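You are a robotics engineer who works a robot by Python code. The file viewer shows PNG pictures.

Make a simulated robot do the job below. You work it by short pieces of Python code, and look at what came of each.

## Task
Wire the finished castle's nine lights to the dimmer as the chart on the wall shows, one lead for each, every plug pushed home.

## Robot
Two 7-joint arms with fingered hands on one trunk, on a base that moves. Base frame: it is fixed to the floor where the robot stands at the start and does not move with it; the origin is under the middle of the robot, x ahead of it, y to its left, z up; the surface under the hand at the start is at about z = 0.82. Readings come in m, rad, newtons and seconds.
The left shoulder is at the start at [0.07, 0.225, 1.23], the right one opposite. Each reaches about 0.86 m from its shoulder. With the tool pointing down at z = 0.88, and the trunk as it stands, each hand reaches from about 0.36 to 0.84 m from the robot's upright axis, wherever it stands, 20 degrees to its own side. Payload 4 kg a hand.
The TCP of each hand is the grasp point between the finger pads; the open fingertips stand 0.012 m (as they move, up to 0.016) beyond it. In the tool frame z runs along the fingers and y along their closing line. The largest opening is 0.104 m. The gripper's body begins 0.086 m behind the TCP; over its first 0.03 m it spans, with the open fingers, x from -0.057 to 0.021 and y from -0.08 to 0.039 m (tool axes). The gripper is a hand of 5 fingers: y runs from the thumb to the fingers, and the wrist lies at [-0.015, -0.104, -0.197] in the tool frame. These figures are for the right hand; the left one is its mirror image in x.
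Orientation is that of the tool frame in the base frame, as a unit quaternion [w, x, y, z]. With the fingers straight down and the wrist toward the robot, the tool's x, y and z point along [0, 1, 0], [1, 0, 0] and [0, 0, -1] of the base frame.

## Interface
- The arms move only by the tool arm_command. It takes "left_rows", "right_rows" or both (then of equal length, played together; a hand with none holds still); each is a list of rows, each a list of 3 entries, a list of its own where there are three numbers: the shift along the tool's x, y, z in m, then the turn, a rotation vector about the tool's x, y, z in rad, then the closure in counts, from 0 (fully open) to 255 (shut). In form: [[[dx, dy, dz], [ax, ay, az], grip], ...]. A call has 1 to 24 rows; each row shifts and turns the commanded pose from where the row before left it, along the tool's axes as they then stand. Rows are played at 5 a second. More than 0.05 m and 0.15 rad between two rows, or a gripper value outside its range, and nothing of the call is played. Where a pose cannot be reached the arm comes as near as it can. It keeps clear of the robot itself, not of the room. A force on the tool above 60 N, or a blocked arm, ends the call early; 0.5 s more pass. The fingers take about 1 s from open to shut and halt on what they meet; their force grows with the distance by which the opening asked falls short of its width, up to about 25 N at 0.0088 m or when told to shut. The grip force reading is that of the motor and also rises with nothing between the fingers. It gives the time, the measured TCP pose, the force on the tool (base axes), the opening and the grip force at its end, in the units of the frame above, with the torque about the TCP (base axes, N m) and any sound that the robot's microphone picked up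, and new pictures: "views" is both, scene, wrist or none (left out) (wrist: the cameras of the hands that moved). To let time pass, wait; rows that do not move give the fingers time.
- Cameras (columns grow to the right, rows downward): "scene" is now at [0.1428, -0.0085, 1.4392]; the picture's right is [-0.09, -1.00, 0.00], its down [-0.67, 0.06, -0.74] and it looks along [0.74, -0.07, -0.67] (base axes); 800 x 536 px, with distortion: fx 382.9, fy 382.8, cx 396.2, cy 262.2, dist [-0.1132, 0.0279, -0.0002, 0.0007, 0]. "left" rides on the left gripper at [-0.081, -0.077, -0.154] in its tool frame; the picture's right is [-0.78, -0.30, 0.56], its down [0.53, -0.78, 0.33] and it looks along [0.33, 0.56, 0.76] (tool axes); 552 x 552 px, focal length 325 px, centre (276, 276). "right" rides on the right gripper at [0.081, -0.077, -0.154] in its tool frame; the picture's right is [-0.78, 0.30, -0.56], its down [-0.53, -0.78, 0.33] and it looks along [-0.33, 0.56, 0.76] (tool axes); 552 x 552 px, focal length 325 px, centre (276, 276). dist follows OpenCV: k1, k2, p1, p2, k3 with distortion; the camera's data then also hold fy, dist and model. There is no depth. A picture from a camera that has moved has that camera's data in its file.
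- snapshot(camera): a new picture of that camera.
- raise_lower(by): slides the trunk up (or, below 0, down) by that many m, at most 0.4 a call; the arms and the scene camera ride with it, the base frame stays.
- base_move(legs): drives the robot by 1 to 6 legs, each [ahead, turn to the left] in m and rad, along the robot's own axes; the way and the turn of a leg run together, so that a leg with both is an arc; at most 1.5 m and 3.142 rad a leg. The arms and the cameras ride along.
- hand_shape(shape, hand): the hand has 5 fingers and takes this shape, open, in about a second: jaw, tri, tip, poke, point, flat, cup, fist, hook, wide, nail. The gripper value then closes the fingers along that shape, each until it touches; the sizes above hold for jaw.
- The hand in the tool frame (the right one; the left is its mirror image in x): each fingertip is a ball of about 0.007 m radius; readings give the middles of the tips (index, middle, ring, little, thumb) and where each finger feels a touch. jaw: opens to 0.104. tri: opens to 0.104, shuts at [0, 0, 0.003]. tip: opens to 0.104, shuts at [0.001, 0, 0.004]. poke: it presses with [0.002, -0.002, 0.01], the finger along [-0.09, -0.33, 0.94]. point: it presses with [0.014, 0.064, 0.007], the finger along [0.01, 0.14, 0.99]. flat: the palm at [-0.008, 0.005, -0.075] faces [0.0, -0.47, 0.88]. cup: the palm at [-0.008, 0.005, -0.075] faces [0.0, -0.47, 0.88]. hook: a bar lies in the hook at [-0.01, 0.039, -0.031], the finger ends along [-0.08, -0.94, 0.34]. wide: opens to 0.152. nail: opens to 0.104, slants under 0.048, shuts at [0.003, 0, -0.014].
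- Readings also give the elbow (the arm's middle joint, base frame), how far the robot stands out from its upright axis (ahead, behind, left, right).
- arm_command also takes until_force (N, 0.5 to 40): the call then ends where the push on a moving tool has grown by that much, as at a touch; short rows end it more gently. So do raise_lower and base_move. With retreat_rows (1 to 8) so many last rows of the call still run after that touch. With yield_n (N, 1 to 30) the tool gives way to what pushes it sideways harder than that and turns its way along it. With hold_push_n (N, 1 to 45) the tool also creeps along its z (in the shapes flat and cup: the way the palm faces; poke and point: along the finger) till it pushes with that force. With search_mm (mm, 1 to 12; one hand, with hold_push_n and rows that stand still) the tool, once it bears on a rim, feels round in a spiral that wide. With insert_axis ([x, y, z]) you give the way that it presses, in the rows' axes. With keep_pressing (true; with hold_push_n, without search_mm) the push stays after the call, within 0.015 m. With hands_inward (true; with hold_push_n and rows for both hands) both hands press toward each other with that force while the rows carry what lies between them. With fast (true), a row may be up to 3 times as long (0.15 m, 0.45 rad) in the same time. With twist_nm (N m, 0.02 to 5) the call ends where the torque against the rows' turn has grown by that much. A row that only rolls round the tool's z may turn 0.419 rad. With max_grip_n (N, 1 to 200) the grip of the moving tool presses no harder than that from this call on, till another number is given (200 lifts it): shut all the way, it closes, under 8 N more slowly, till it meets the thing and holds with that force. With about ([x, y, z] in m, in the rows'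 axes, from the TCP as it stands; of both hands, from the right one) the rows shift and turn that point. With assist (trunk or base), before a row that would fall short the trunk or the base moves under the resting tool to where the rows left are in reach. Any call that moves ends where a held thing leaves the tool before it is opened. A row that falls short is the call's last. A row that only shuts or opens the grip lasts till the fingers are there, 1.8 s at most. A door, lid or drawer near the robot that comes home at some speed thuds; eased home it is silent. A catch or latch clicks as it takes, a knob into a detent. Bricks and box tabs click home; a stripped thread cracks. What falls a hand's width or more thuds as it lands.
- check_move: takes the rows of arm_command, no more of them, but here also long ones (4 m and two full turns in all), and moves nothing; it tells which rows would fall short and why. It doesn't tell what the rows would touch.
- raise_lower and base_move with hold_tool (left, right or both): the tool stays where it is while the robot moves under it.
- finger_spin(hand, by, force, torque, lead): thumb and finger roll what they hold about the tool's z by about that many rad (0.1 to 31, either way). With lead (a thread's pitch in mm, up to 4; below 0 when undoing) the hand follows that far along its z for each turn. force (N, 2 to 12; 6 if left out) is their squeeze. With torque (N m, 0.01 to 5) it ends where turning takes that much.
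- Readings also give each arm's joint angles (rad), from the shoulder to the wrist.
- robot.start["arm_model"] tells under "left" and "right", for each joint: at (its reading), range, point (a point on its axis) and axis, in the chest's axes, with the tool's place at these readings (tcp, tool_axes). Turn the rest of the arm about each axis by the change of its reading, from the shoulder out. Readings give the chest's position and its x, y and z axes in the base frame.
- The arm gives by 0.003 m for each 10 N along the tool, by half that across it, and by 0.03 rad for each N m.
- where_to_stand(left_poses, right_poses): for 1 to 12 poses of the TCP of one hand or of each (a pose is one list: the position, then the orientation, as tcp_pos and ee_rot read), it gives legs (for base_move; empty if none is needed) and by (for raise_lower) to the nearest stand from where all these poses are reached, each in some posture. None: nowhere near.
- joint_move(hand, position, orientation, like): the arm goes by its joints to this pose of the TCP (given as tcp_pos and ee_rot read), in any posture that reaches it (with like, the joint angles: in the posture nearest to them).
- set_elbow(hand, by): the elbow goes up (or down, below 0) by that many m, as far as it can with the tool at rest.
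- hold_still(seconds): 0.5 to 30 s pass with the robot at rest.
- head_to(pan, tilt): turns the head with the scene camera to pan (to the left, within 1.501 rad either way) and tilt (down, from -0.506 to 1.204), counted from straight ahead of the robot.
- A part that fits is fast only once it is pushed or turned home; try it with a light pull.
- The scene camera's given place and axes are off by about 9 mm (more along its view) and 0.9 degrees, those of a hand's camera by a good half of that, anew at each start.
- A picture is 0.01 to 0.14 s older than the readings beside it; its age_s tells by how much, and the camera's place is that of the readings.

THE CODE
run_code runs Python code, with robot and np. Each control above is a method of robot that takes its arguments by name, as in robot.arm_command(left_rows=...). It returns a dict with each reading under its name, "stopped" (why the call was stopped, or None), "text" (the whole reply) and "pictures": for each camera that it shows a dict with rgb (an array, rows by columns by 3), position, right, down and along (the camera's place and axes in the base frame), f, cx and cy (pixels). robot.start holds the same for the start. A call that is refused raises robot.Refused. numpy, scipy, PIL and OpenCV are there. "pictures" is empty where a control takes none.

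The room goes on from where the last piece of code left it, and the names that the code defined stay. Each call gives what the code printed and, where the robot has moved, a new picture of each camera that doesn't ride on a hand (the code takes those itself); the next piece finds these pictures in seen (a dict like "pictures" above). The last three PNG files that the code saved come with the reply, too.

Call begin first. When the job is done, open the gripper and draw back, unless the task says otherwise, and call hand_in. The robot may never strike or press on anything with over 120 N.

Request:
begin()

```text
The code runs in /workdir/runs/start0.
clock: 0.0
left_tcp_pos: [0.469, 0.1904, 1.1201]
left_ee_rot: [0.0, 0.707, 0.708, 0.0]
left_wrist_force: [0.6, 1.1, -1.0]
left_torque: [0.03, 0.02, 0.04]
left_grip_width: 0.1039
left_grasp_force: 0.0
left_shape: jaw
left_fingertips: [[-0.006, 0.0587, 0.0026], [0.0103, 0.0589, 0.0039], [0.0276, 0.0604, -0.0008], [0.0436, 0.0565, -0.0195], [-0.0001, -0.0593, 0.0013]]
left_joint angles: [1.052, 0.723, -0.613, 2.271, 0.929, -2.011, 0.988]
left_elbow: [0.3, 0.4359, 1.1208]
right_tcp_pos: [0.5926, -0.1594, 1.1407]
right_ee_rot: [-0.001, 0.707, 0.707, 0.0]
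right_wrist_force: [-0.6, 1.0, -0.4]
right_torque: [0.01, 0.02, 0.0]
right_grip_width: 0.1033
right_grasp_force: 0.0
right_shape: jaw
right_fingertips: [[0.0058, 0.0588, 0.0033], [-0.0116, 0.0594, 0.004], [-0.0282, 0.059, -0.0002], [-0.0425, 0.0576, -0.0188], [0.0005, -0.0592, 0.0025]]
right_joint angles: [1.079, 0.318, -0.463, 1.782, 0.508, -2.009, 0.559]
right_elbow: [0.3546, -0.3192, 1.0984]
trunk travel left (down, up): [-0.725, 0.215]
robot x, y, heading: [-0.001, 0.0005, 0.002]
stands out: [0.668, 0.27, 0.512, 0.391]
chest position: [-0.0001, 0.0006, 1.2305]
chest axes: [[1.0, 0.0, -0.0002], [0.0, 1.0, 0.0], [0.0002, 0.0, 1.0]]
head pan, tilt: [-0.093, 0.738]
at 0 s; pictures: scene
```

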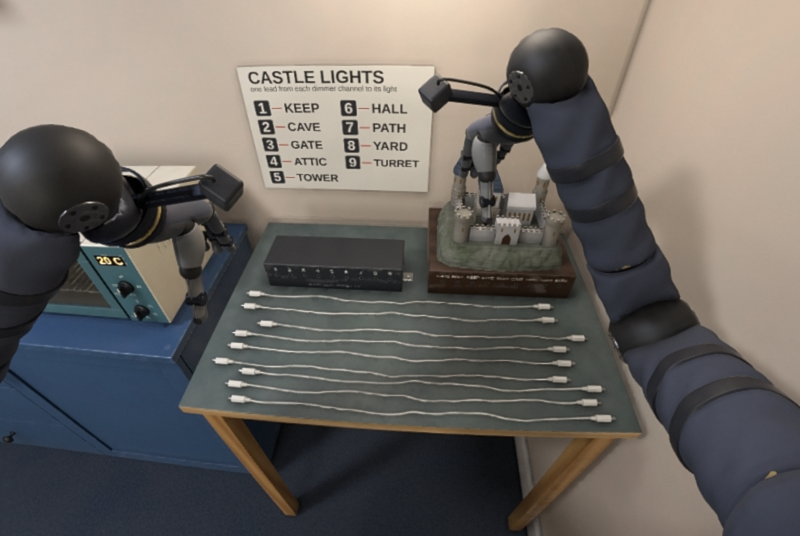

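```python
from PIL import Image
import cv2, json
print(robot.start.keys())
print({k:(v if k!='rgb' else v.shape) for k,v in robot.start['pictures']['scene'].items()})
print(robot.start['arm_model'])
for c in ['left','right','scene']:
    r=robot.snapshot(camera=c)
    p=r['pictures'][c]
    print({k:(v if k!='rgb' else v.shape) for k,v in p.items()})
    im=Image.fromarray(p['rgb'])
    if c=='scene':
        im=im.crop((170,150,660,450)).resize((1470,900),Image.LANCZOS)
    else: im=im.resize((1104,1104),Image.LANCZOS)
    im.save(c+'.png')
```

```text
dict_keys(['stopped', 'text', 'clock', 'left_tcp_pos', 'left_ee_rot', 'left_wrist_force', 'left_torque', 'left_grip_width', 'left_grasp_force', 'left_shape', 'left_fingertips', 'left_joint angles', 'left_elbow', 'right_tcp_pos', 'right_ee_rot', 'right_wrist_force', 'right_torque', 'right_grip_width', 'right_grasp_force', 'right_shape', 'right_fingertips', 'right_joint angles', 'right_elbow', 'trunk travel left (down, up)', 'robot x, y, heading', 'stands out', 'chest position', 'chest axes', 'head pan, tilt', 'pictures', 'arm_model'])
{'position': array([ 0.1428, -0.0085,  1.4392]), 'right': array([-9.170e-02, -9.958e-01,  1.000e-04]), 'down': array([-0.6699,  0.0617, -0.7399]), 'along': array([ 0.7367, -0.0679, -0.6728]), 'f': 382.9, 'cx': 396.2, 'cy': 262.2, 'fy': 382.8, 'dist': array([-0.1132,  0.0279, -0.0002,  0.0007,  0.    ]), 'model': 'radial', 'age_s': 0.023, 'rgb': (536, 800, 3)}
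{'left': {'at': [1.05313, 0.72309, -0.61174, 2.27137, 0.92886, -2.0101, 0.98821], 'range': [[-1.15192, 2.96706], [-0.40143, 2.56563], [-2.56563, 2.56563], [0.03491, 2.51327], [-2.86234, 2.86234], [-2.00713, 2.00713], [-3.00197, 3.00197]], 'point': [[0.0698, 0.1549, 0.0001], [0.0698, 0.2249, 0.0001], [0.1343, 0.2905, -0.0366], [0.2995, 0.4347, -0.1118], [0.333, 0.3643, -0.0474], [0.363, 0.205, 0.0874], [0.3961, 0.205, 0.0435]], 'axis': [[0.0, -1.0, 0.0], [0.4947, 0.0, 0.869], [-0.6515, -0.6618, 0.3709], [0.1866, -0.6137, -0.7671], [-0.1421, 0.7558, -0.6392], [-0.6668, -0.5504, -0.5025], [-0.6017, -0.0003, 0.7987]], 'slides': [False, False, False, False, False, False, False], 'tcp': [0.4674, 0.19, -0.1099], 'tool_axes': [[-0.0003, 1.0, 0.0001], [1.0, 0.0003, -0.0002], [-0.0002, 0.0001, -1.0]]}, 'right': {'at': [1.07844, 0.31695, -0.46251, 1.78146, 0.50754, -2.00887, 0.55833], 'range': [[-1.15192, 2.96706], [-0.40143, 2.56563], [-2.56563, 2.56563], [0.03491, 2.51327], [-2.86234, 2.86234], [-2.00713, 2.00713], [-3.00197, 3.00197]], 'point': [[0.0698, -0.1551, 0.0001], [0.0698, -0.2251, 0.0001], [0.1527, -0.2559, -0.0444], [0.357, -0.3194, -0.1336], [0.4112, -0.2761, -0.0599], [0.4867, -0.175, 0.1089], [0.5198, -0.175, 0.065]], 'axis': [[0.0, -1.0, 0.0], [-0.4725, 0.0, -0.8813], [0.8374, -0.3116, -0.449], [-0.035, -0.8504, 0.5249], [0.3582, 0.4797, 0.801], [0.4229, -0.8482, 0.3188], [0.6018, -0.0002, -0.7986]], 'slides': [False, False, False, False, False, False, False], 'tcp': [0.5912, -0.1601, -0.0883], 'tool_axes': [[0.0002, 1.0, -0.0001], [1.0, -0.0002, 0.0], [0.0, -0.0001, -1.0]]}}
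{'position': array([0.3906, 0.1092, 1.2738]), 'right': array([-0.2959, -0.7764, -0.5565]), 'down': array([-0.7777,  0.534 , -0.3315]), 'along': array([ 0.5545,  0.3347, -0.7619]), 'f': 324.7, 'cx': 276.0, 'cy': 276.0, 'age_s': 0.036, 'rgb': (552, 552, 3)}
{'position': array([ 0.5147, -0.0784,  1.2971]), 'right': array([ 0.2976, -0.7757,  0.5565]), 'down': array([-0.7768, -0.5356, -0.3313]), 'along': array([ 0.5551, -0.3336, -0.7619]), 'f': 324.7, 'cx': 276.0, 'cy': 276.0, 'age_s': 0.036, 'rgb': (552, 552, 3)}
{'position': array([ 0.1428, -0.0085,  1.4392]), 'right': array([-9.170e-02, -9.958e-01,  1.000e-04]), 'down': array([-0.6699,  0.0617, -0.7399]), 'along': array([ 0.7367, -0.0679, -0.6728]), 'f': 382.9, 'cx': 396.2, 'cy': 262.2, 'fy': 382.8, 'dist': array([-0.1132,  0.0279, -0.0002,  0.0007,  0.    ]), 'model': 'radial', 'age_s': 0.023, 'rgb': (536, 800, 3)}
at 0 s; pictures: left.png, right.png, scene.png
```

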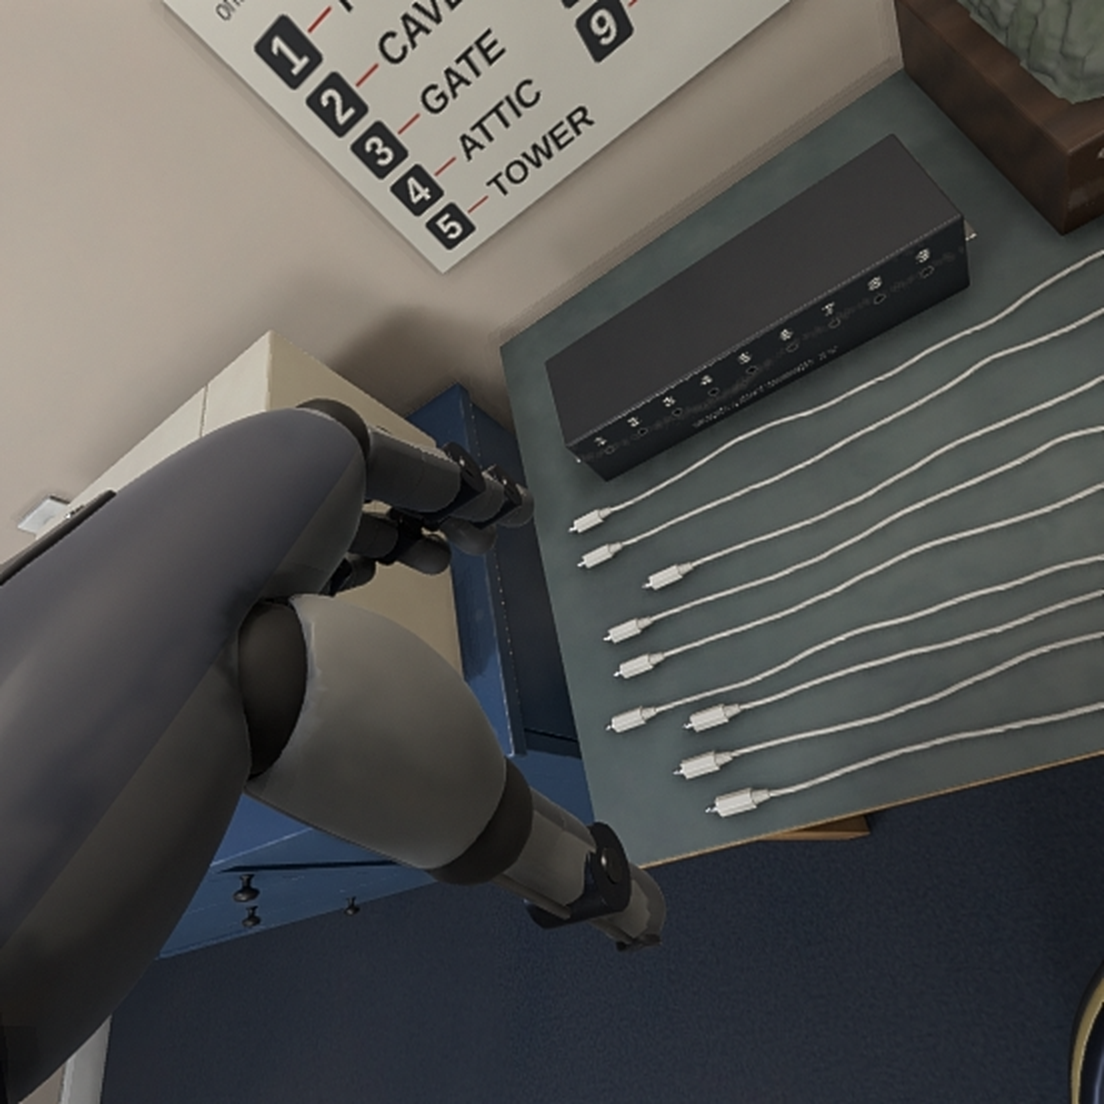

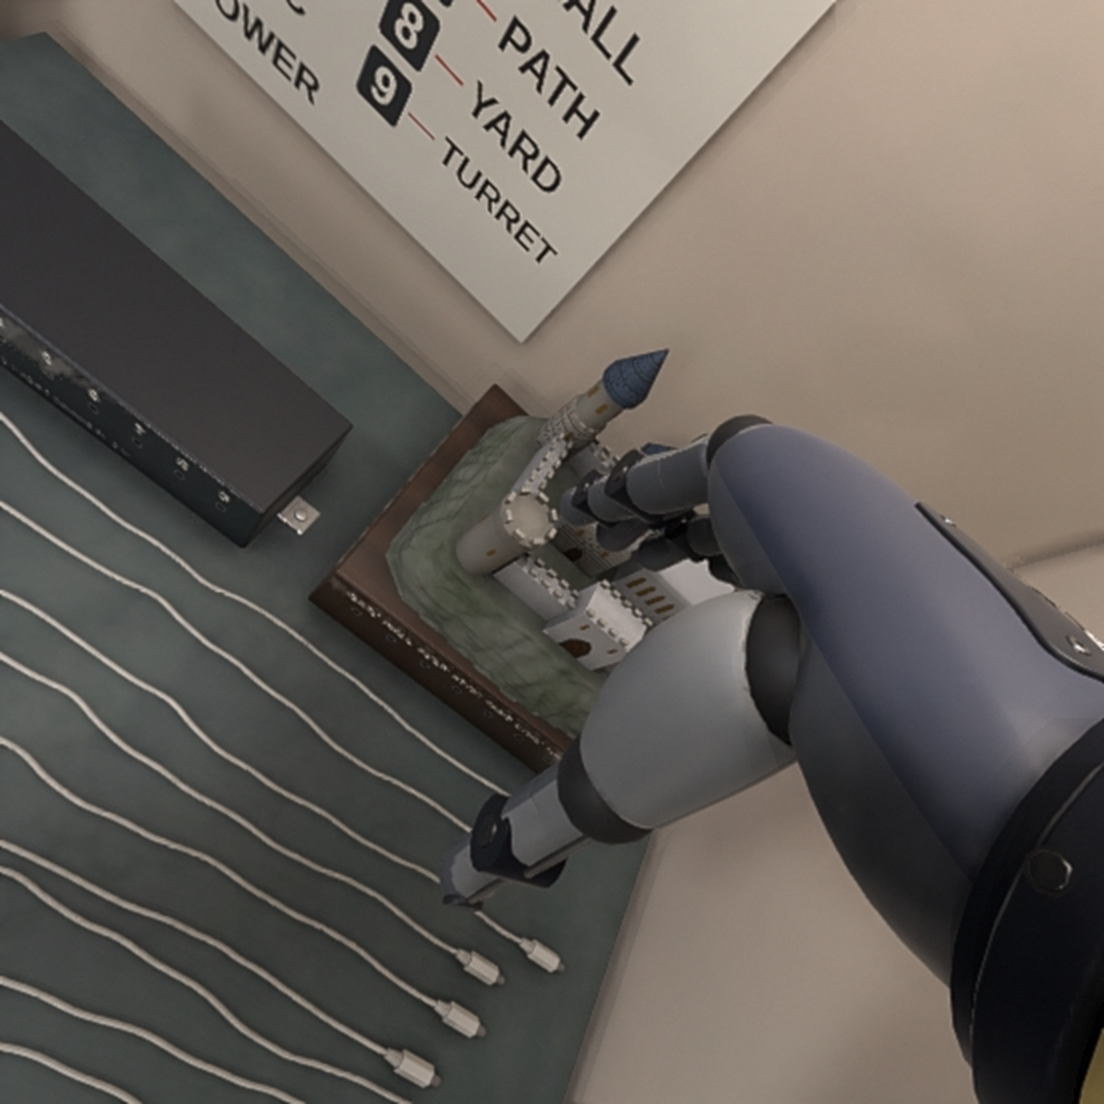

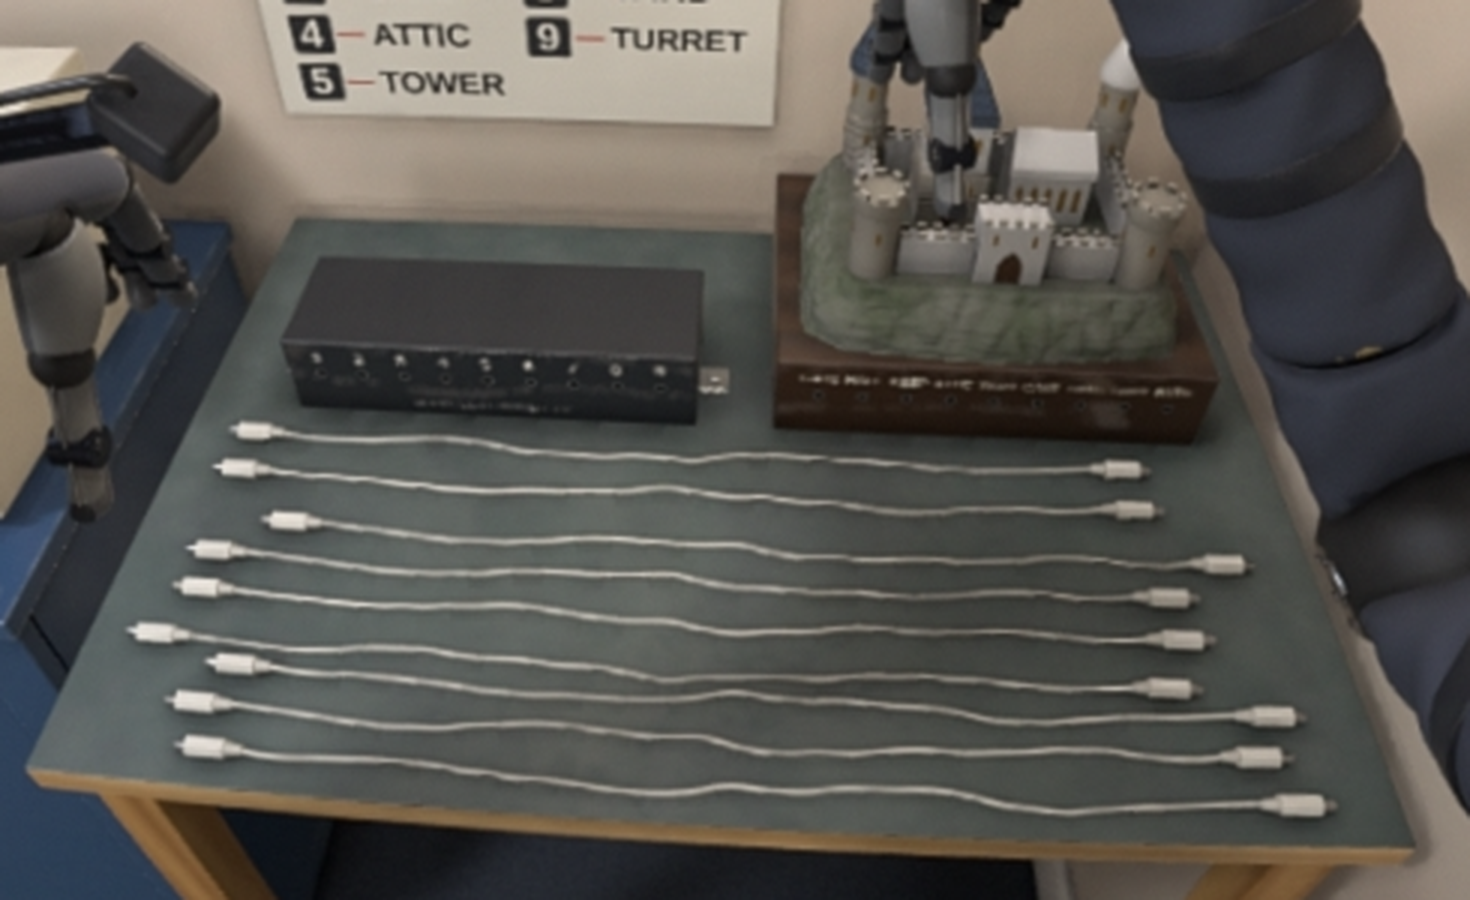

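```python
from scipy.spatial.transform import Rotation as Rot
np.set_printoptions(precision=4,suppress=True,linewidth=160)
def ray(p,u,v):
    if 'dist' in p and p['dist'] is not None and np.any(p['dist']):
        K=np.array([[p['f'],0,p['cx']],[0,p.get('fy',p['f']),p['cy']],[0,0,1]])
        x,y=cv2.undistortPoints(np.array([[[u,v]]],float),K,np.array(p['dist'],float))[0,0]
    else:
        x=(u-p['cx'])/p['f']; y=(v-p['cy'])/p['f']
    d=x*np.array(p['right'])+y*np.array(p['down'])+np.array(p['along'])
    return np.array(p['position']),d/np.linalg.norm(d)
def onz(p,u,v,z):
    o,d=ray(p,u,v); return o+d*(z-o[2])/d[2]
def proj(p,P):
    P=np.atleast_2d(P)-np.array(p['position'])
    c=np.stack([P@p['right'],P@p['down'],P@p['along']],1)
    x=c[:,0]/c[:,2]; y=c[:,1]/c[:,2]
    if 'dist' in p and p['dist'] is not None and np.any(p['dist']):
        k1,k2,p1,p2,k3=p['dist']; r2=x*x+y*y; g=1+k1*r2+k2*r2**2+k3*r2**3
        x,y=x*g+2*p1*x*y+p2*(r2+2*x*x), y*g+p1*(r2+2*y*y)+2*p2*x*y
    return np.stack([p['cx']+p['f']*x,p['cy']+p.get('fy',p['f'])*y],1)
def tri(rays):
    A=np.zeros((3,3));b=np.zeros(3)
    for o,d in rays:
        M=np.eye(3)-np.outer(d,d);A+=M;b+=M@o
    P=np.linalg.solve(A,b)
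    return P,[np.linalg.norm(np.cross(P-o,d)) for o,d in rays]
S0=p
def sc(u,v): return (170+u/3,150+v/3)
for n,(u,v) in dict(tFL=(28,768),tFR=(1413,848),tBL=(298,218),tBR=(1185,252),dimFL=(302,405),dimFR=(697,423),casFL=(776,427),casFR=(1193,441)).items():
    print(n,onz(S0,*sc(u,v),0.82))
Lp=[(252,430),(236,467),(288,520),(212,550),(198,586),(152,632),(232,663),(192,700),(202,746)]
Rp=[(1122,469),(1135,510),(1224,564),(1168,597),(1183,640),(1170,688),(1272,716),(1260,757),(1301,805)]
for a,b in zip(Lp,Rp): print(onz(S0,*sc(*a),0.826),onz(S0,*sc(*b),0.826))
```

```text
tFL [0.48   0.3451 0.82  ]
tFR [ 0.3574 -0.4425  0.82  ]
tBL [1.014  0.2623 0.82  ]
tBR [ 0.8912 -0.5314  0.82  ]
dimFL [0.77   0.2217 0.82  ]
dimFR [ 0.7248 -0.0758  0.82  ]
casFL [ 0.7154 -0.1335  0.82  ]
casFR [ 0.6708 -0.4413  0.82  ]
[0.7408 0.2534 0.826 ] [ 0.6449 -0.3733  0.826 ]
[0.7048 0.2586 0.826 ] [ 0.6076 -0.3685  0.826 ]
[0.6529 0.213  0.826 ] [ 0.5562 -0.412   0.826 ]
[0.6307 0.2614 0.826 ] [ 0.5352 -0.3632  0.826 ]
[0.6015 0.265  0.826 ] [ 0.5027 -0.3601  0.826 ]
[0.5675 0.2878 0.826 ] [ 0.4708 -0.3384  0.826 ]
[0.5413 0.2316 0.826 ] [ 0.4445 -0.3937  0.826 ]
[0.5167 0.2518 0.826 ] [ 0.42   -0.3745  0.826 ]
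[0.4856 0.2397 0.826 ] [ 0.3885 -0.3855  0.826 ]
at 0 s; pictures: none, as the robot has not moved
```

```python
H={}
for n,(pan,tilt) in dict(r=(-0.9,0.75),l=(0.8,0.75),d=(-0.15,1.2)).items():
    r=robot.head_to(pan=pan,tilt=tilt)
    H[n]=r['pictures']['scene']
    Image.fromarray(H[n]['rgb']).save('h_'+n+'.png')
r=robot.head_to(pan=-0.15,tilt=0.75)
print(r['text'])
```

```text
clock: 6.6
left_tcp_pos: [0.469, 0.1905, 1.1201]
left_ee_rot: [0.0, 0.707, 0.708, 0.0]
left_wrist_force: [-0.5, 0.1, 0.7]
left_torque: [0.01, -0.01, -0.02]
left_grip_width: 0.1039
left_grasp_force: 0.0
left_shape: jaw
left_fingertips: [[-0.006, 0.0587, 0.0026], [0.0103, 0.0589, 0.0039], [0.0276, 0.0604, -0.0008], [0.0436, 0.0565, -0.0195], [-0.0001, -0.0593, 0.0013]]
left_joint angles: [1.052, 0.723, -0.613, 2.271, 0.929, -2.011, 0.988]
left_elbow: [0.3, 0.4359, 1.1208]
right_tcp_pos: [0.5926, -0.1594, 1.1407]
right_ee_rot: [-0.001, 0.707, 0.707, 0.0]
right_wrist_force: [-0.5, 0.0, -0.1]
right_torque: [0.01, -0.02, -0.01]
right_grip_width: 0.1033
right_grasp_force: 0.0
right_shape: jaw
right_fingertips: [[0.0058, 0.0588, 0.0033], [-0.0116, 0.0594, 0.004], [-0.0282, 0.059, -0.0002], [-0.0425, 0.0576, -0.0188], [0.0005, -0.0592, 0.0025]]
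right_joint angles: [1.079, 0.318, -0.463, 1.782, 0.508, -2.009, 0.559]
right_elbow: [0.3546, -0.3192, 1.0984]
trunk travel left (down, up): [-0.725, 0.215]
robot x, y, heading: [-0.001, 0.0005, 0.002]
stands out: [0.668, 0.27, 0.512, 0.391]
chest position: [-0.0001, 0.0006, 1.2305]
chest axes: [[1.0, 0.0, -0.0002], [0.0, 1.0, 0.0], [0.0002, 0.0, 1.0]]
head pan, tilt: [-0.152, 0.752]
at 7 s; pictures: scene, h_r.png, h_l.png, h_d.png
```

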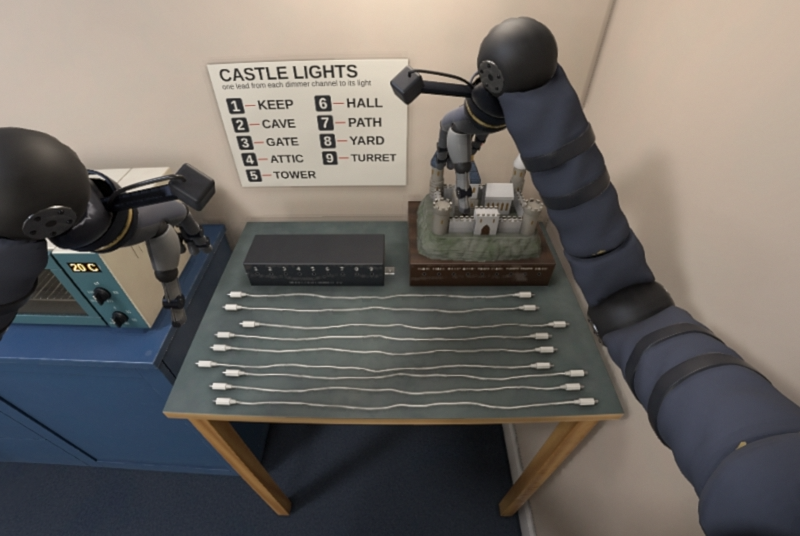

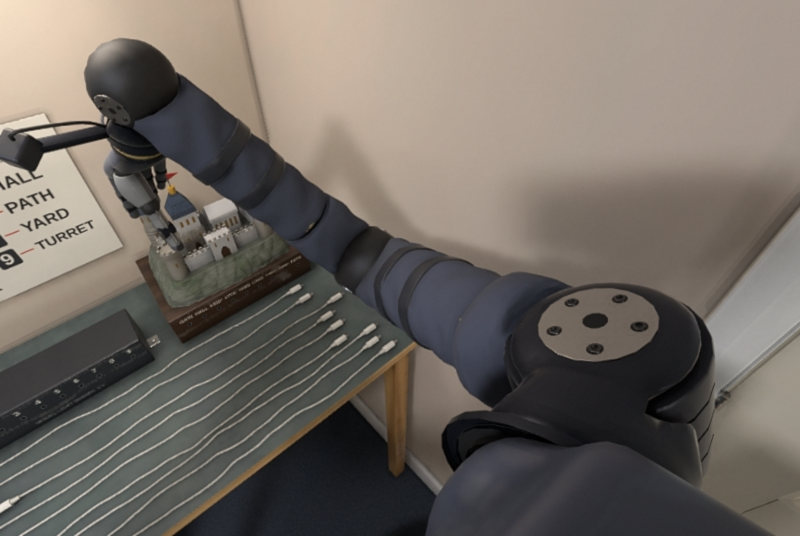

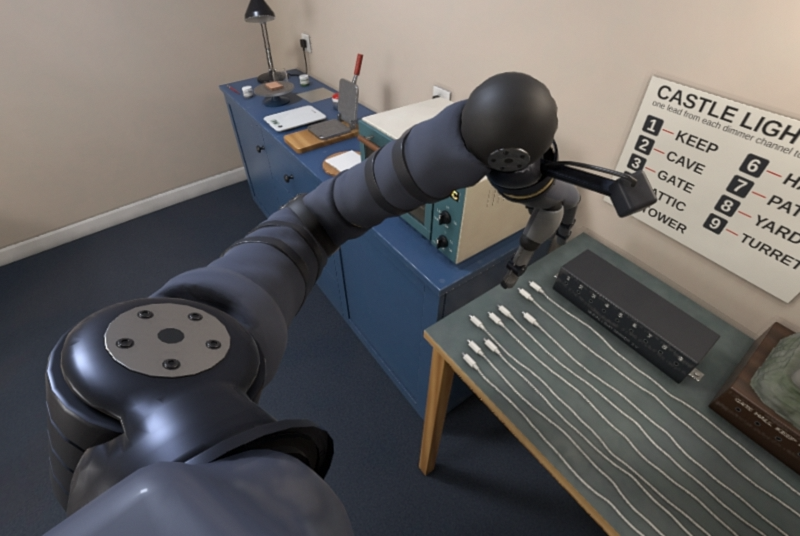

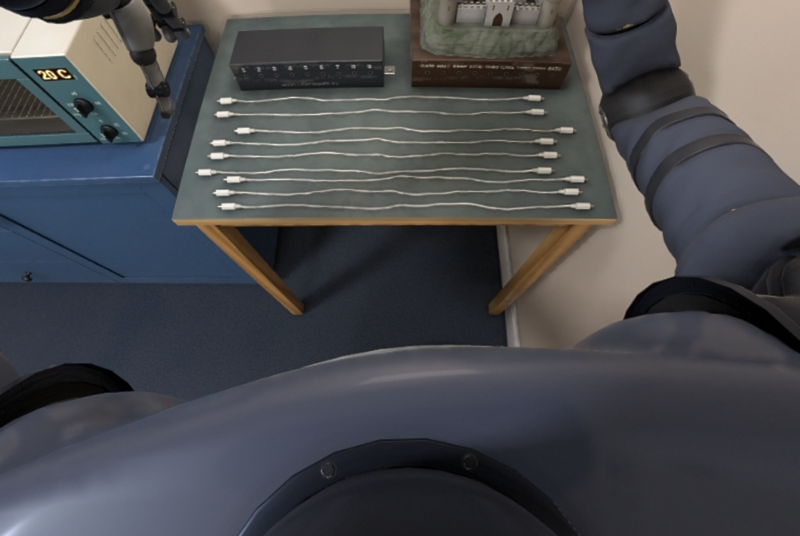

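```python
TH=-0.153
RT=Rot.from_euler('z',TH).as_matrix()   # table axes in base
def T(P): return np.asarray(P)@RT
def B(P): return np.asarray(P)@RT.T
S1=seen['scene']
for uv in [(498,235),(503,290),(507,345)]: print('baseboard',T(onz(H['d'],*uv,0)))
for uv in [(358,408),(385,440),(432,495)]: print('baseboard',T(onz(H['r'],*uv,0)))
for uv in [(505,430),(513,490),(521,533)]: print('baseboard',T(onz(S1,*uv,0)))
for uv in [(173,220),(617,219),(228,20)]: print('table',T(onz(H['d'],*uv,0.82)))
for uv in [(163,412),(624,413),(246,222)]: print('table',T(onz(S1,*uv,0.82)))
# oven corners
for a,b,c in [((155,179),(156,363),(444,290)),((145,142),(151,328),(458,263))]:
    P,e=tri([ray(H['d'],*a),ray(S1,*b),ray(H['l'],*c)]);print(T(P),e)
print(T(onz(H['d'],150,283,0)))
for h in ['left','right']:
  print(T(robot.start[h+'_tcp_pos']),T(robot.start[h+'_elbow']))
```

```text
baseboard [ 0.7731 -0.406   0.    ]
baseboard [ 0.5392 -0.4034  0.    ]
baseboard [ 0.3278 -0.399   0.    ]
baseboard [ 0.7311 -0.4161  0.    ]
baseboard [ 0.563  -0.4096  0.    ]
baseboard [ 0.3096 -0.399   0.    ]
baseboard [ 0.741  -0.4068  0.    ]
baseboard [ 0.5247 -0.3957  0.    ]
baseboard [ 0.3911 -0.3969  0.    ]
table [0.4157 0.4058 0.82  ]
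table [ 0.4189 -0.384   0.82  ]
table [0.9493 0.4073 0.82  ]
table [0.4209 0.4135 0.82  ]
table [ 0.4214 -0.3854  0.82  ]
table [0.9621 0.4178 0.82  ]
[0.6035 0.5737 0.6836] [np.float64(0.006829213403375106), np.float64(0.002035005212009561), np.float64(0.00882866569583297)]
[0.6958 0.6195 0.6987] [np.float64(0.004733838250332032), np.float64(0.004177905782872409), np.float64(0.006864268002586183)]
[0.5616 1.0022 0.    ]
[0.4345 0.2597 1.1201] [0.2301 0.4765 1.1208]
[ 0.61   -0.0672  1.1407] [ 0.3991 -0.2614  1.0984]
at 7 s; pictures: none, as the robot has not moved
```

```python
Z=[0,0,0]
for shp in ['tip','nail']:
    r=robot.hand_shape(shape=shp,hand='left')
    print(shp,r['left_grip_width'],r['left_fingertips'])
    for g in [120,160,190,210,225,240,255]:
        r=robot.arm_command(left_rows=[[Z,Z,g]]*2)
        print(g,r['left_grip_width'],r['left_grasp_force'],r['left_fingertips'])
        if g==210:
            a=robot.snapshot(camera='left')['pictures']['left']['rgb']
            b=robot.snapshot(camera='scene')['pictures']['scene']['rgb']
            b=cv2.resize(b[100:376,0:276],(552,552),interpolation=cv2.INTER_CUBIC)
            Image.fromarray(np.hstack([a,b])).save('shape_'+shp+'.png')
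print(r['text'])
```

```text
tip 0.1034 [[-0.0003, 0.0584, 0.003], [0.0087, -0.0041, -0.042], [0.0244, -0.0082, -0.0504], [0.0374, -0.0091, -0.0562], [-0.0001, -0.0593, 0.0013]]
120 0.0535 0.2 [[-0.0006, 0.0349, 0.0041], [0.0086, -0.0045, -0.0468], [0.0254, -0.0072, -0.0544], [0.0375, -0.0081, -0.0624], [0.0005, -0.0353, 0.0033]]
160 0.0389 0.1 [[-0.0015, 0.0273, 0.0043], [0.0086, -0.0045, -0.0468], [0.0254, -0.0072, -0.0544], [0.0371, -0.0083, -0.0608], [-0.0006, -0.0268, 0.003]]
190 0.0241 0.0 [[0.0003, 0.0203, 0.0042], [0.0086, -0.0045, -0.0468], [0.0254, -0.0072, -0.0544], [0.0356, -0.0089, -0.0619], [0.0008, -0.0196, 0.0029]]
210 0.0164 0.1 [[0.0002, 0.0163, 0.0037], [0.0079, -0.0049, -0.0466], [0.0244, -0.0066, -0.0561], [0.0368, -0.0084, -0.062], [-0.0005, -0.0175, 0.0031]]
225 0.01 0.1 [[-0.0007, 0.0085, 0.0031], [0.0081, -0.0043, -0.0493], [0.0245, -0.0074, -0.0573], [0.0361, -0.0074, -0.0633], [-0.0007, -0.0089, 0.0014]]
240 0.0066 0.1 [[-0.0014, 0.0055, 0.0017], [0.0077, -0.0042, -0.0514], [0.0238, -0.0068, -0.058], [0.036, -0.0076, -0.065], [0.0005, -0.0053, 0.0005]]
255 0.0003 24.6 [[-0.002, 0.0047, 0.0035], [0.0103, -0.0043, -0.052], [0.0255, -0.0071, -0.0602], [0.0362, -0.0079, -0.0665], [0.002, -0.0024, 0.001]]
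nail 0.0942 [[-0.0003, 0.0501, 0.0052], [0.0083, -0.0037, -0.0468], [0.0248, -0.0068, -0.0571], [0.0363, -0.0079, -0.0643], [0.0, -0.0538, 0.0028]]
120 0.056 0.1 [[-0.0007, 0.0256, -0.0076], [0.0088, -0.004, -0.052], [0.0232, -0.0073, -0.0594], [0.0363, -0.0079, -0.0647], [-0.0004, -0.0255, -0.0098]]
160 0.0404 0.1 [[-0.0016, 0.0274, -0.0136], [0.0097, -0.0044, -0.0461], [0.0247, -0.0069, -0.0562], [0.0361, -0.0081, -0.0621], [-0.0005, -0.0272, -0.0146]]
190 0.0267 0.2 [[-0.002, 0.0203, -0.0139], [0.0097, -0.0044, -0.0461], [0.0247, -0.0069, -0.0562], [0.0361, -0.0081, -0.0621], [-0.0022, -0.0208, -0.0146]]
210 0.0178 0.1 [[-0.003, 0.0158, -0.0131], [0.0097, -0.0044, -0.0461], [0.0245, -0.0072, -0.0548], [0.0361, -0.0081, -0.0621], [-0.0026, -0.0174, -0.015]]
225 0.013 0.1 [[-0.0036, 0.0127, -0.0141], [0.0097, -0.0044, -0.0461], [0.0255, -0.0075, -0.0557], [0.0364, -0.0079, -0.062], [-0.0029, -0.0134, -0.0162]]
240 0.0071 0.0 [[-0.0036, 0.0107, -0.0139], [0.0097, -0.0044, -0.0461], [0.026, -0.0064, -0.055], [0.0374, -0.0085, -0.0611], [-0.0021, -0.0104, -0.0152]]
255 0.0 25.5 [[-0.0037, 0.0036, -0.0141], [0.0092, -0.0041, -0.0513], [0.0243, -0.0076, -0.0572], [0.0368, -0.0085, -0.0654], [-0.0031, -0.0039, -0.0168]]
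clock: 25.2
left_tcp_pos: [0.469, 0.1905, 1.1201]
left_ee_rot: [0.0, 0.707, 0.708, 0.0]
left_wrist_force: [-0.4, 0.2, -0.5]
left_mean force: [-0.01, -0.04, -0.03]
left_torque: [-0.01, 0.0, -0.01]
left_grip_width: 0.0
left_grasp_force: 25.5
left_shape: nail
left_fingertips: [[-0.0037, 0.0036, -0.0141], [0.0092, -0.0041, -0.0513], [0.0243, -0.0076, -0.0572], [0.0368, -0.0085, -0.0654], [-0.0031, -0.0039, -0.0168]]
left_joint angles: [1.052, 0.723, -0.613, 2.271, 0.929, -2.011, 0.988]
left_elbow: [0.3, 0.4359, 1.1208]
right_tcp_pos: [0.5926, -0.1594, 1.1407]
right_ee_rot: [-0.001, 0.707, 0.707, 0.0]
right_wrist_force: [0.0, 0.3, 0.0]
right_mean force: [0.26, -0.13, 0.11]
right_torque: [0.03, 0.04, -0.03]
right_grip_width: 0.1033
right_grasp_force: 0.1
right_shape: jaw
right_fingertips: [[0.0058, 0.0588, 0.0033], [-0.0116, 0.0594, 0.004], [-0.0282, 0.059, -0.0002], [-0.0425, 0.0576, -0.0188], [0.0005, -0.0592, 0.0025]]
right_joint angles: [1.079, 0.318, -0.463, 1.782, 0.508, -2.009, 0.559]
right_elbow: [0.3546, -0.3192, 1.0984]
left joints allow a turn about the tool's z of: [4.014, -2.269]
trunk travel left (down, up): [-0.725, 0.215]
robot x, y, heading: [-0.001, 0.0005, 0.002]
stands out: [0.668, 0.27, 0.512, 0.391]
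chest position: [-0.0001, 0.0006, 1.2305]
chest axes: [[1.0, 0.0, -0.0002], [0.0, 1.0, 0.0], [0.0002, 0.0, 1.0]]
head pan, tilt: [-0.152, 0.752]
at 25 s; pictures: scene, shape_tip.png, shape_nail.png
```

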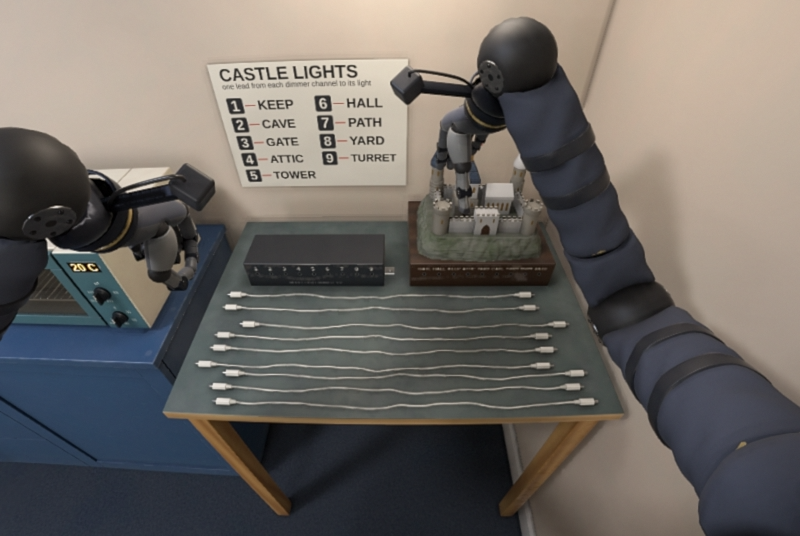

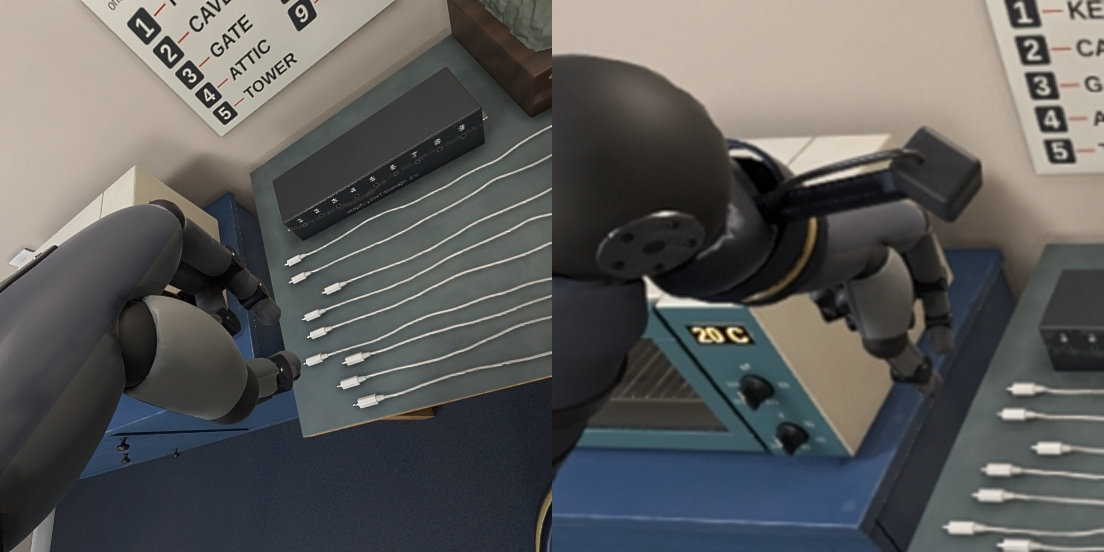

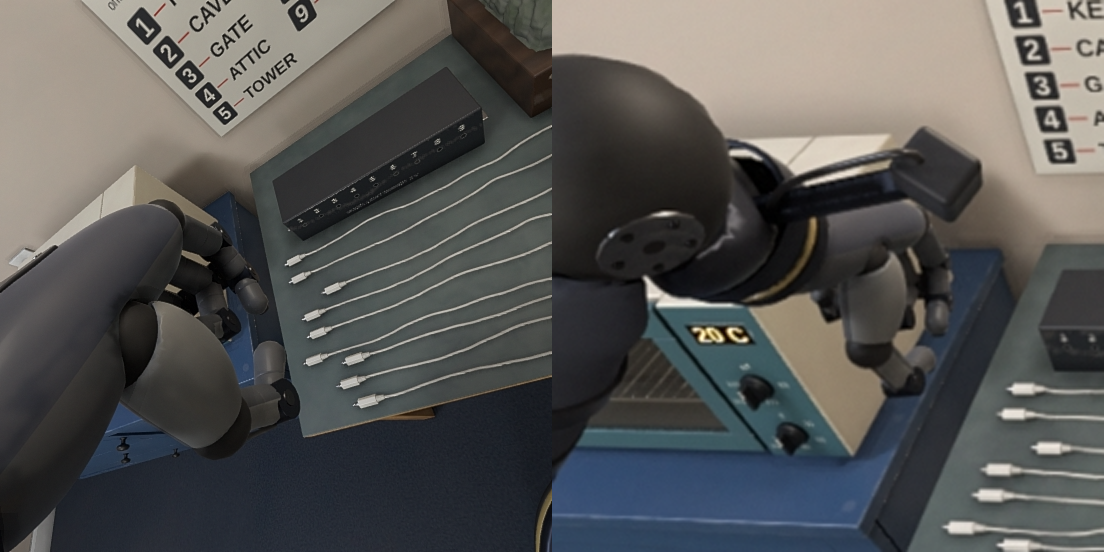

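```python
from scipy.optimize import least_squares
import pickle, time
AM=robot.start['arm_model']
ST={'r':r}
def q2R(q): return Rot.from_quat([q[1],q[2],q[3],q[0]]).as_matrix()
def R2q(R):
    x,y,z,w=Rot.from_matrix(R).as_quat(); return [float(w),float(x),float(y),float(z)]
def upd(r):
    if 'left_tcp_pos' in r: ST['r']=r
    return r
def pose(h,r=None):
    r=r or ST['r']; return T(r[h+'_tcp_pos']), RT.T@q2R(r[h+'_ee_rot'])   # in the table frame
def chest(r=None):
    r=r or ST['r']; return T(r['chest position']), RT.T@np.array(r['chest axes']).T
def fk(h,q,ch=None):
    m=AM[h]; R=np.eye(3); t=np.zeros(3); pts=[]
    for i in range(7):
        p=np.array(m['point'][i]); a=np.array(m['axis'][i]); a=a/np.linalg.norm(a)
        pts.append(R@p+t)
        Ri=Rot.from_rotvec(a*(q[i]-m['at'][i])).as_matrix()
        t=R@(p-Ri@p)+t; R=R@Ri
    cp,cR=ch or chest()
    return cR@(R@np.array(m['tcp'])+t)+cp, cR@R@np.array(m['tool_axes']).T, np.array(pts)@cR.T+cp
def ik(h,P,R,q0,ch=None,w=0.002):
    rg=np.array(AM[h]['range']); q0=np.clip(q0,rg[:,0]+.02,rg[:,1]-.02)
    def f(q):
        p,Rr,_=fk(h,q,ch)
        return np.r_[p-P,0.2*Rot.from_matrix(Rr@R.T).as_rotvec(),w*(q-q0)]
    s=least_squares(f,q0,bounds=(rg[:,0]+.01,rg[:,1]-.01),max_nfev=60)
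    return s.x,np.linalg.norm(s.fun[:6])
for h in ['left','right']:
    p,R,pts=fk(h,r[h+'_joint angles']); print(p,pose(h)[0],pts[3],T(r[h+'_elbow']),pts[5])
def grasp_R(h,psi,a,roll=0.0):
    """plug points along heading psi (table frame) ; fingers lean by a toward its tip; roll>0 brings the wrist upright"""
    d=np.array([np.cos(psi),np.sin(psi),0]); up=np.array([0,0,1.])
    z=np.sin(a)*d-np.cos(a)*up
    lf=np.cos(a)*d+np.sin(a)*up      # little-finger side
    x=lf if h=='left' else -lf
    R=np.stack([x,np.cross(z,x),z],1)
    return Rot.from_rotvec(d*roll*(1 if h=='left' else -1)).as_matrix()@R
CAMO={'left':np.array([-0.081,-0.077,-0.154]),'right':np.array([0.081,-0.077,-0.154])}
WR={'left':np.array([0.015,-0.104,-0.197]),'right':np.array([-0.015,-0.104,-0.197])}
for h,psi in [('left',np.pi/2),('left',0),('right',-np.pi/2),('right',0)]:
    R=grasp_R(h,psi,np.radians(35),0.0); print(h,psi,'cam',R@CAMO[h],'wrist',R@WR[h])
    R=grasp_R(h,psi,np.radians(35),0.3); print(h,psi,'cam',R@CAMO[h],'wrist',R@WR[h])
```

```text
[0.4325 0.2596 1.1196] [0.4345 0.2598 1.1201] [0.2294 0.4758 1.1184] [0.2301 0.4765 1.1208] [0.3276 0.2584 1.3172]
[ 0.6085 -0.0679  1.1423] [ 0.61   -0.0672  1.1407] [ 0.4013 -0.261   1.097 ] [ 0.3991 -0.2614  1.0984] [ 0.5074 -0.0984  1.3395]
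left 1.5707963267948966 cam [-0.077  -0.1547  0.0797] wrist [-0.104  -0.1007  0.17  ]
left 1.5707963267948966 cam [-0.05   -0.1547  0.0989] wrist [-0.0491 -0.1007  0.1931]
left 0 cam [-0.1547  0.077   0.0797] wrist [-0.1007  0.104   0.17  ]
left 0 cam [-0.1547  0.05    0.0989] wrist [-0.1007  0.0491  0.1931]
right -1.5707963267948966 cam [-0.077   0.1547  0.0797] wrist [-0.104   0.1007  0.17  ]
right -1.5707963267948966 cam [-0.05    0.1547  0.0989] wrist [-0.0491  0.1007  0.1931]
right 0 cam [-0.1547 -0.077   0.0797] wrist [-0.1007 -0.104   0.17  ]
right 0 cam [-0.1547 -0.05    0.0989] wrist [-0.1007 -0.0491  0.1931]
at 25 s; pictures: none, as the robot has not moved
```

```python
r=upd(robot.base_move(legs=[[0,0.35],[0.09,0],[0,-0.43]]))
print(r['stopped'],r['robot x, y, heading'],chest(),r['stands out'])
A=np.radians(35)
for h,P,psi,roll in [('left',(0.44,0.32,0.83),np.pi/2,0),('left',(0.69,0.36,0.83),np.pi/2,0),('left',(0.71,0.32,0.85),0,0),('left',(0.71,0.06,0.85),0,0),
   ('right',(0.44,-0.32,0.83),-np.pi/2,0),('right',(0.69,-0.27,0.83),-np.pi/2,0),('right',(0.71,-0.05,0.85),0,0),('right',(0.71,-0.305,0.85),0,0.5),('right',(0.71,-0.24,0.85),0,0.2)]:
    q,e=ik(h,np.array(P),grasp_R(h,psi,A,roll),np.array([0.6,0.3,-0.3,1.4,0.3,-0.8,0.3]))
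    pts=fk(h,q)[2]; print(h,P,q,round(e,4),'elbow',pts[3],'wrist',pts[5])
```

```text
None [0.0795, 0.0299, -0.077] (array([0.0778, 0.0432, 1.2294]), array([[ 0.9969, -0.0794, -0.0001],
       [ 0.0794,  0.9969,  0.0003],
       [ 0.0001, -0.0003,  1.    ]])) [0.667, 0.27, 0.513, 0.391]
left (0.44, 0.32, 0.83) [-0.1233  0.4574 -0.5893  2.2487 -0.5133 -1.5943  0.3392] 0.0 elbow [0.0984 0.4066 0.9287] wrist [0.3356 0.2192 1.0002]
left (0.69, 0.36, 0.83) [ 0.5464  0.3158 -0.5947  1.425  -0.2153 -1.3226  0.2555] 0.0 elbow [0.3008 0.3786 0.9671] wrist [0.5856 0.2592 1.0002]
left (0.71, 0.32, 0.85) [ 0.582   0.4363 -0.2823  1.2378  1.2086 -1.2007 -1.8361] 0.0001 elbow [0.3002 0.4213 0.9882] wrist [0.6091 0.4243 1.0203]
left (0.71, 0.06, 0.85) [ 0.7321  0.1915 -0.8391  1.2973  0.9153 -0.884  -1.2252] 0.0001 elbow [0.3535 0.3391 0.9954] wrist [0.6091 0.1643 1.0202]
right (0.44, -0.32, 0.83) [-0.5172  0.4398  0.0055  2.3331 -0.3465 -1.3079  0.1988] 0.0 elbow [ 0.0467 -0.3262  0.9602] wrist [ 0.3355 -0.2191  1.0001]
right (0.69, -0.27, 0.83) [ 0.4048  0.4748 -0.4653  1.5808 -0.1854 -1.3791  0.2992] 0.0 elbow [ 0.3099 -0.3075  0.9632] wrist [ 0.5855 -0.1691  1.0001]
right (0.71, -0.05, 0.85) [ 0.5702  0.5352 -0.6548  1.5219  1.0456 -0.8928 -1.2645] 0.0001 elbow [ 0.3472 -0.3195  0.9941] wrist [ 0.609  -0.1544  1.0201]
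right (0.71, -0.305, 0.85) [ 0.5357  0.8607 -0.5502  1.4842  1.0137 -1.0879 -1.563 ] 0.0001 elbow [ 0.3127 -0.4081  1.0466] wrist [ 0.6091 -0.3151  1.0494]
right (0.71, -0.24, 0.85) [ 0.4481  0.7262 -0.3566  1.471   1.1675 -1.0895 -1.6263] 0.0001 elbow [ 0.3077 -0.3789  1.0113] wrist [ 0.6091 -0.3085  1.0375]
at 29 s; pictures: scene
```

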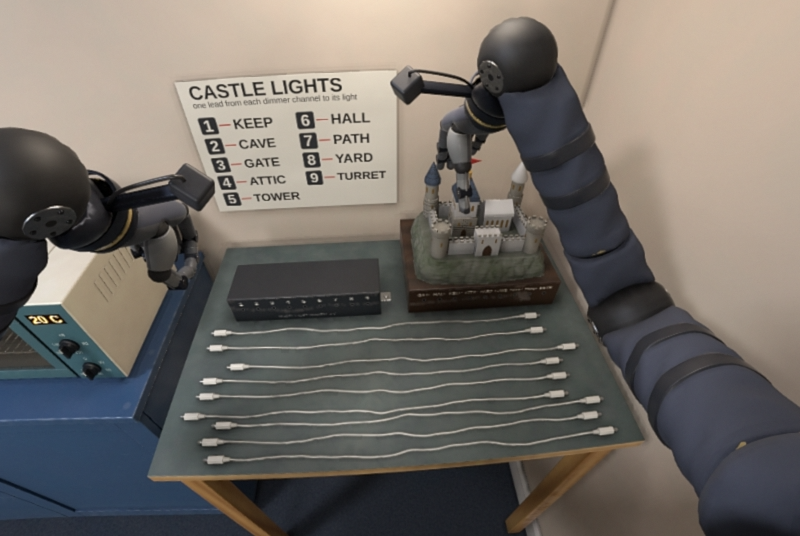

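```python
G={'left':255,'right':0}
LOG=[]
def mkrows(P0,R0,P1,R1,g,step=0.04,astep=0.13,nmin=1):
    rv=Rot.from_matrix(R0.T@R1).as_rotvec(); d=np.asarray(P1)-P0
    n=max(nmin,int(np.ceil(np.linalg.norm(d)/step)),int(np.ceil(np.linalg.norm(rv)/astep)))
    rows=[];R=R0.copy();dR=Rot.from_rotvec(rv/n).as_matrix()
    for i in range(n):
        rows.append([[float(x) for x in R.T@d/n],[float(x) for x in rv/n],int(g)]);R=R@dR
    return rows
def cmd(h,rows,**kw):
    for i in range(0,len(rows),24):
        r=upd(robot.arm_command(**{h+'_rows':rows[i:i+24]},**kw))
        if r['stopped']: print('STOP',h,r['stopped']); break
    G[h]=rows[-1][2]
    return r
def goto(h,P,R=None,g=None,step=0.04,astep=0.13,**kw):
    P0,R0=pose(h)
    return cmd(h,mkrows(P0,R0,np.array(P,float),R0 if R is None else R,G[h] if g is None else g,step,astep),**kw)
def err(h,P,R):
    P0,R0=pose(h); return P0-np.array(P), Rot.from_matrix(R0@R.T).as_rotvec()
def st(h):
    r=ST['r'];P,R=pose(h)
    print(h,'P',P,'F',T(r[h+'_wrist_force']),'w',r[h+'_grip_width'],'gf',r[h+'_grasp_force'],'elb',T(r[h+'_elbow']),'q',r[h+'_joint angles'],'t',r['clock'])
def snap(c):
    r=robot.snapshot(camera=c); p=dict(r['pictures'][c])
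    for k in ['position','right','down','along']: p[k]=T(p[k])
    p['cam']=c
    if c!='scene': p['P'],p['R']=pose(c)
    LOG.append(p); p['id']=len(LOG)-1
    return p
def show(p,name,box=None,s=2,marks=None,gam=1.0):
    im=p['rgb']
    if gam!=1: im=(255*(im/255.)**gam).astype(np.uint8)
    if box is None: box=(0,0,im.shape[1],im.shape[0])
    box=tuple(int(b) for b in box)
    im=np.array(Image.fromarray(im).crop(box).resize((int((box[2]-box[0])*s),int((box[3]-box[1])*s)),Image.BICUBIC))
    if marks is not None:
        for u,v in marks:
            cv2.drawMarker(im,(int(round((u+.5-box[0])*s-.5)),int(round((v+.5-box[1])*s-.5))),(255,0,0),cv2.MARKER_CROSS,9,1)
    if name: Image.fromarray(im).save(name+'.png')
    return im
R=grasp_R('left',np.pi/2,A)
P0,R0=pose('left')
rows=mkrows(P0,R0,np.array([0.60,0.33,0.93]),R,200)
print(robot.check_move(left_rows=rows)['text'])
r=cmd('left',rows); st('left'); print(err('left',[0.60,0.33,0.93],R))
print(robot.snapshot(camera='left').keys())
p=snap('left'); show(p,'a')
```

```text
every row is in reach
left fingertips at the last pose, as now bent (base frame): [[0.645, 0.222, 0.94], [0.637, 0.208, 0.983], [0.637, 0.218, 0.998], [0.636, 0.225, 1.009], [0.637, 0.223, 0.942]]
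left P [0.6023 0.3304 0.9297] F [ 0.5935 -1.2239  0.3   ] w 0.0229 gf 0.0 elb [0.3347 0.4975 1.1048] q [1.028, 0.73, -1.325, 1.948, 0.305, -1.712, 0.796] t 30.9
(array([ 0.0023,  0.0004, -0.0003]), array([0.0013, 0.0052, 0.0002]))
dict_keys(['stopped', 'text', 'taken', 'pictures'])
at 31 s; pictures: scene, a.png
```

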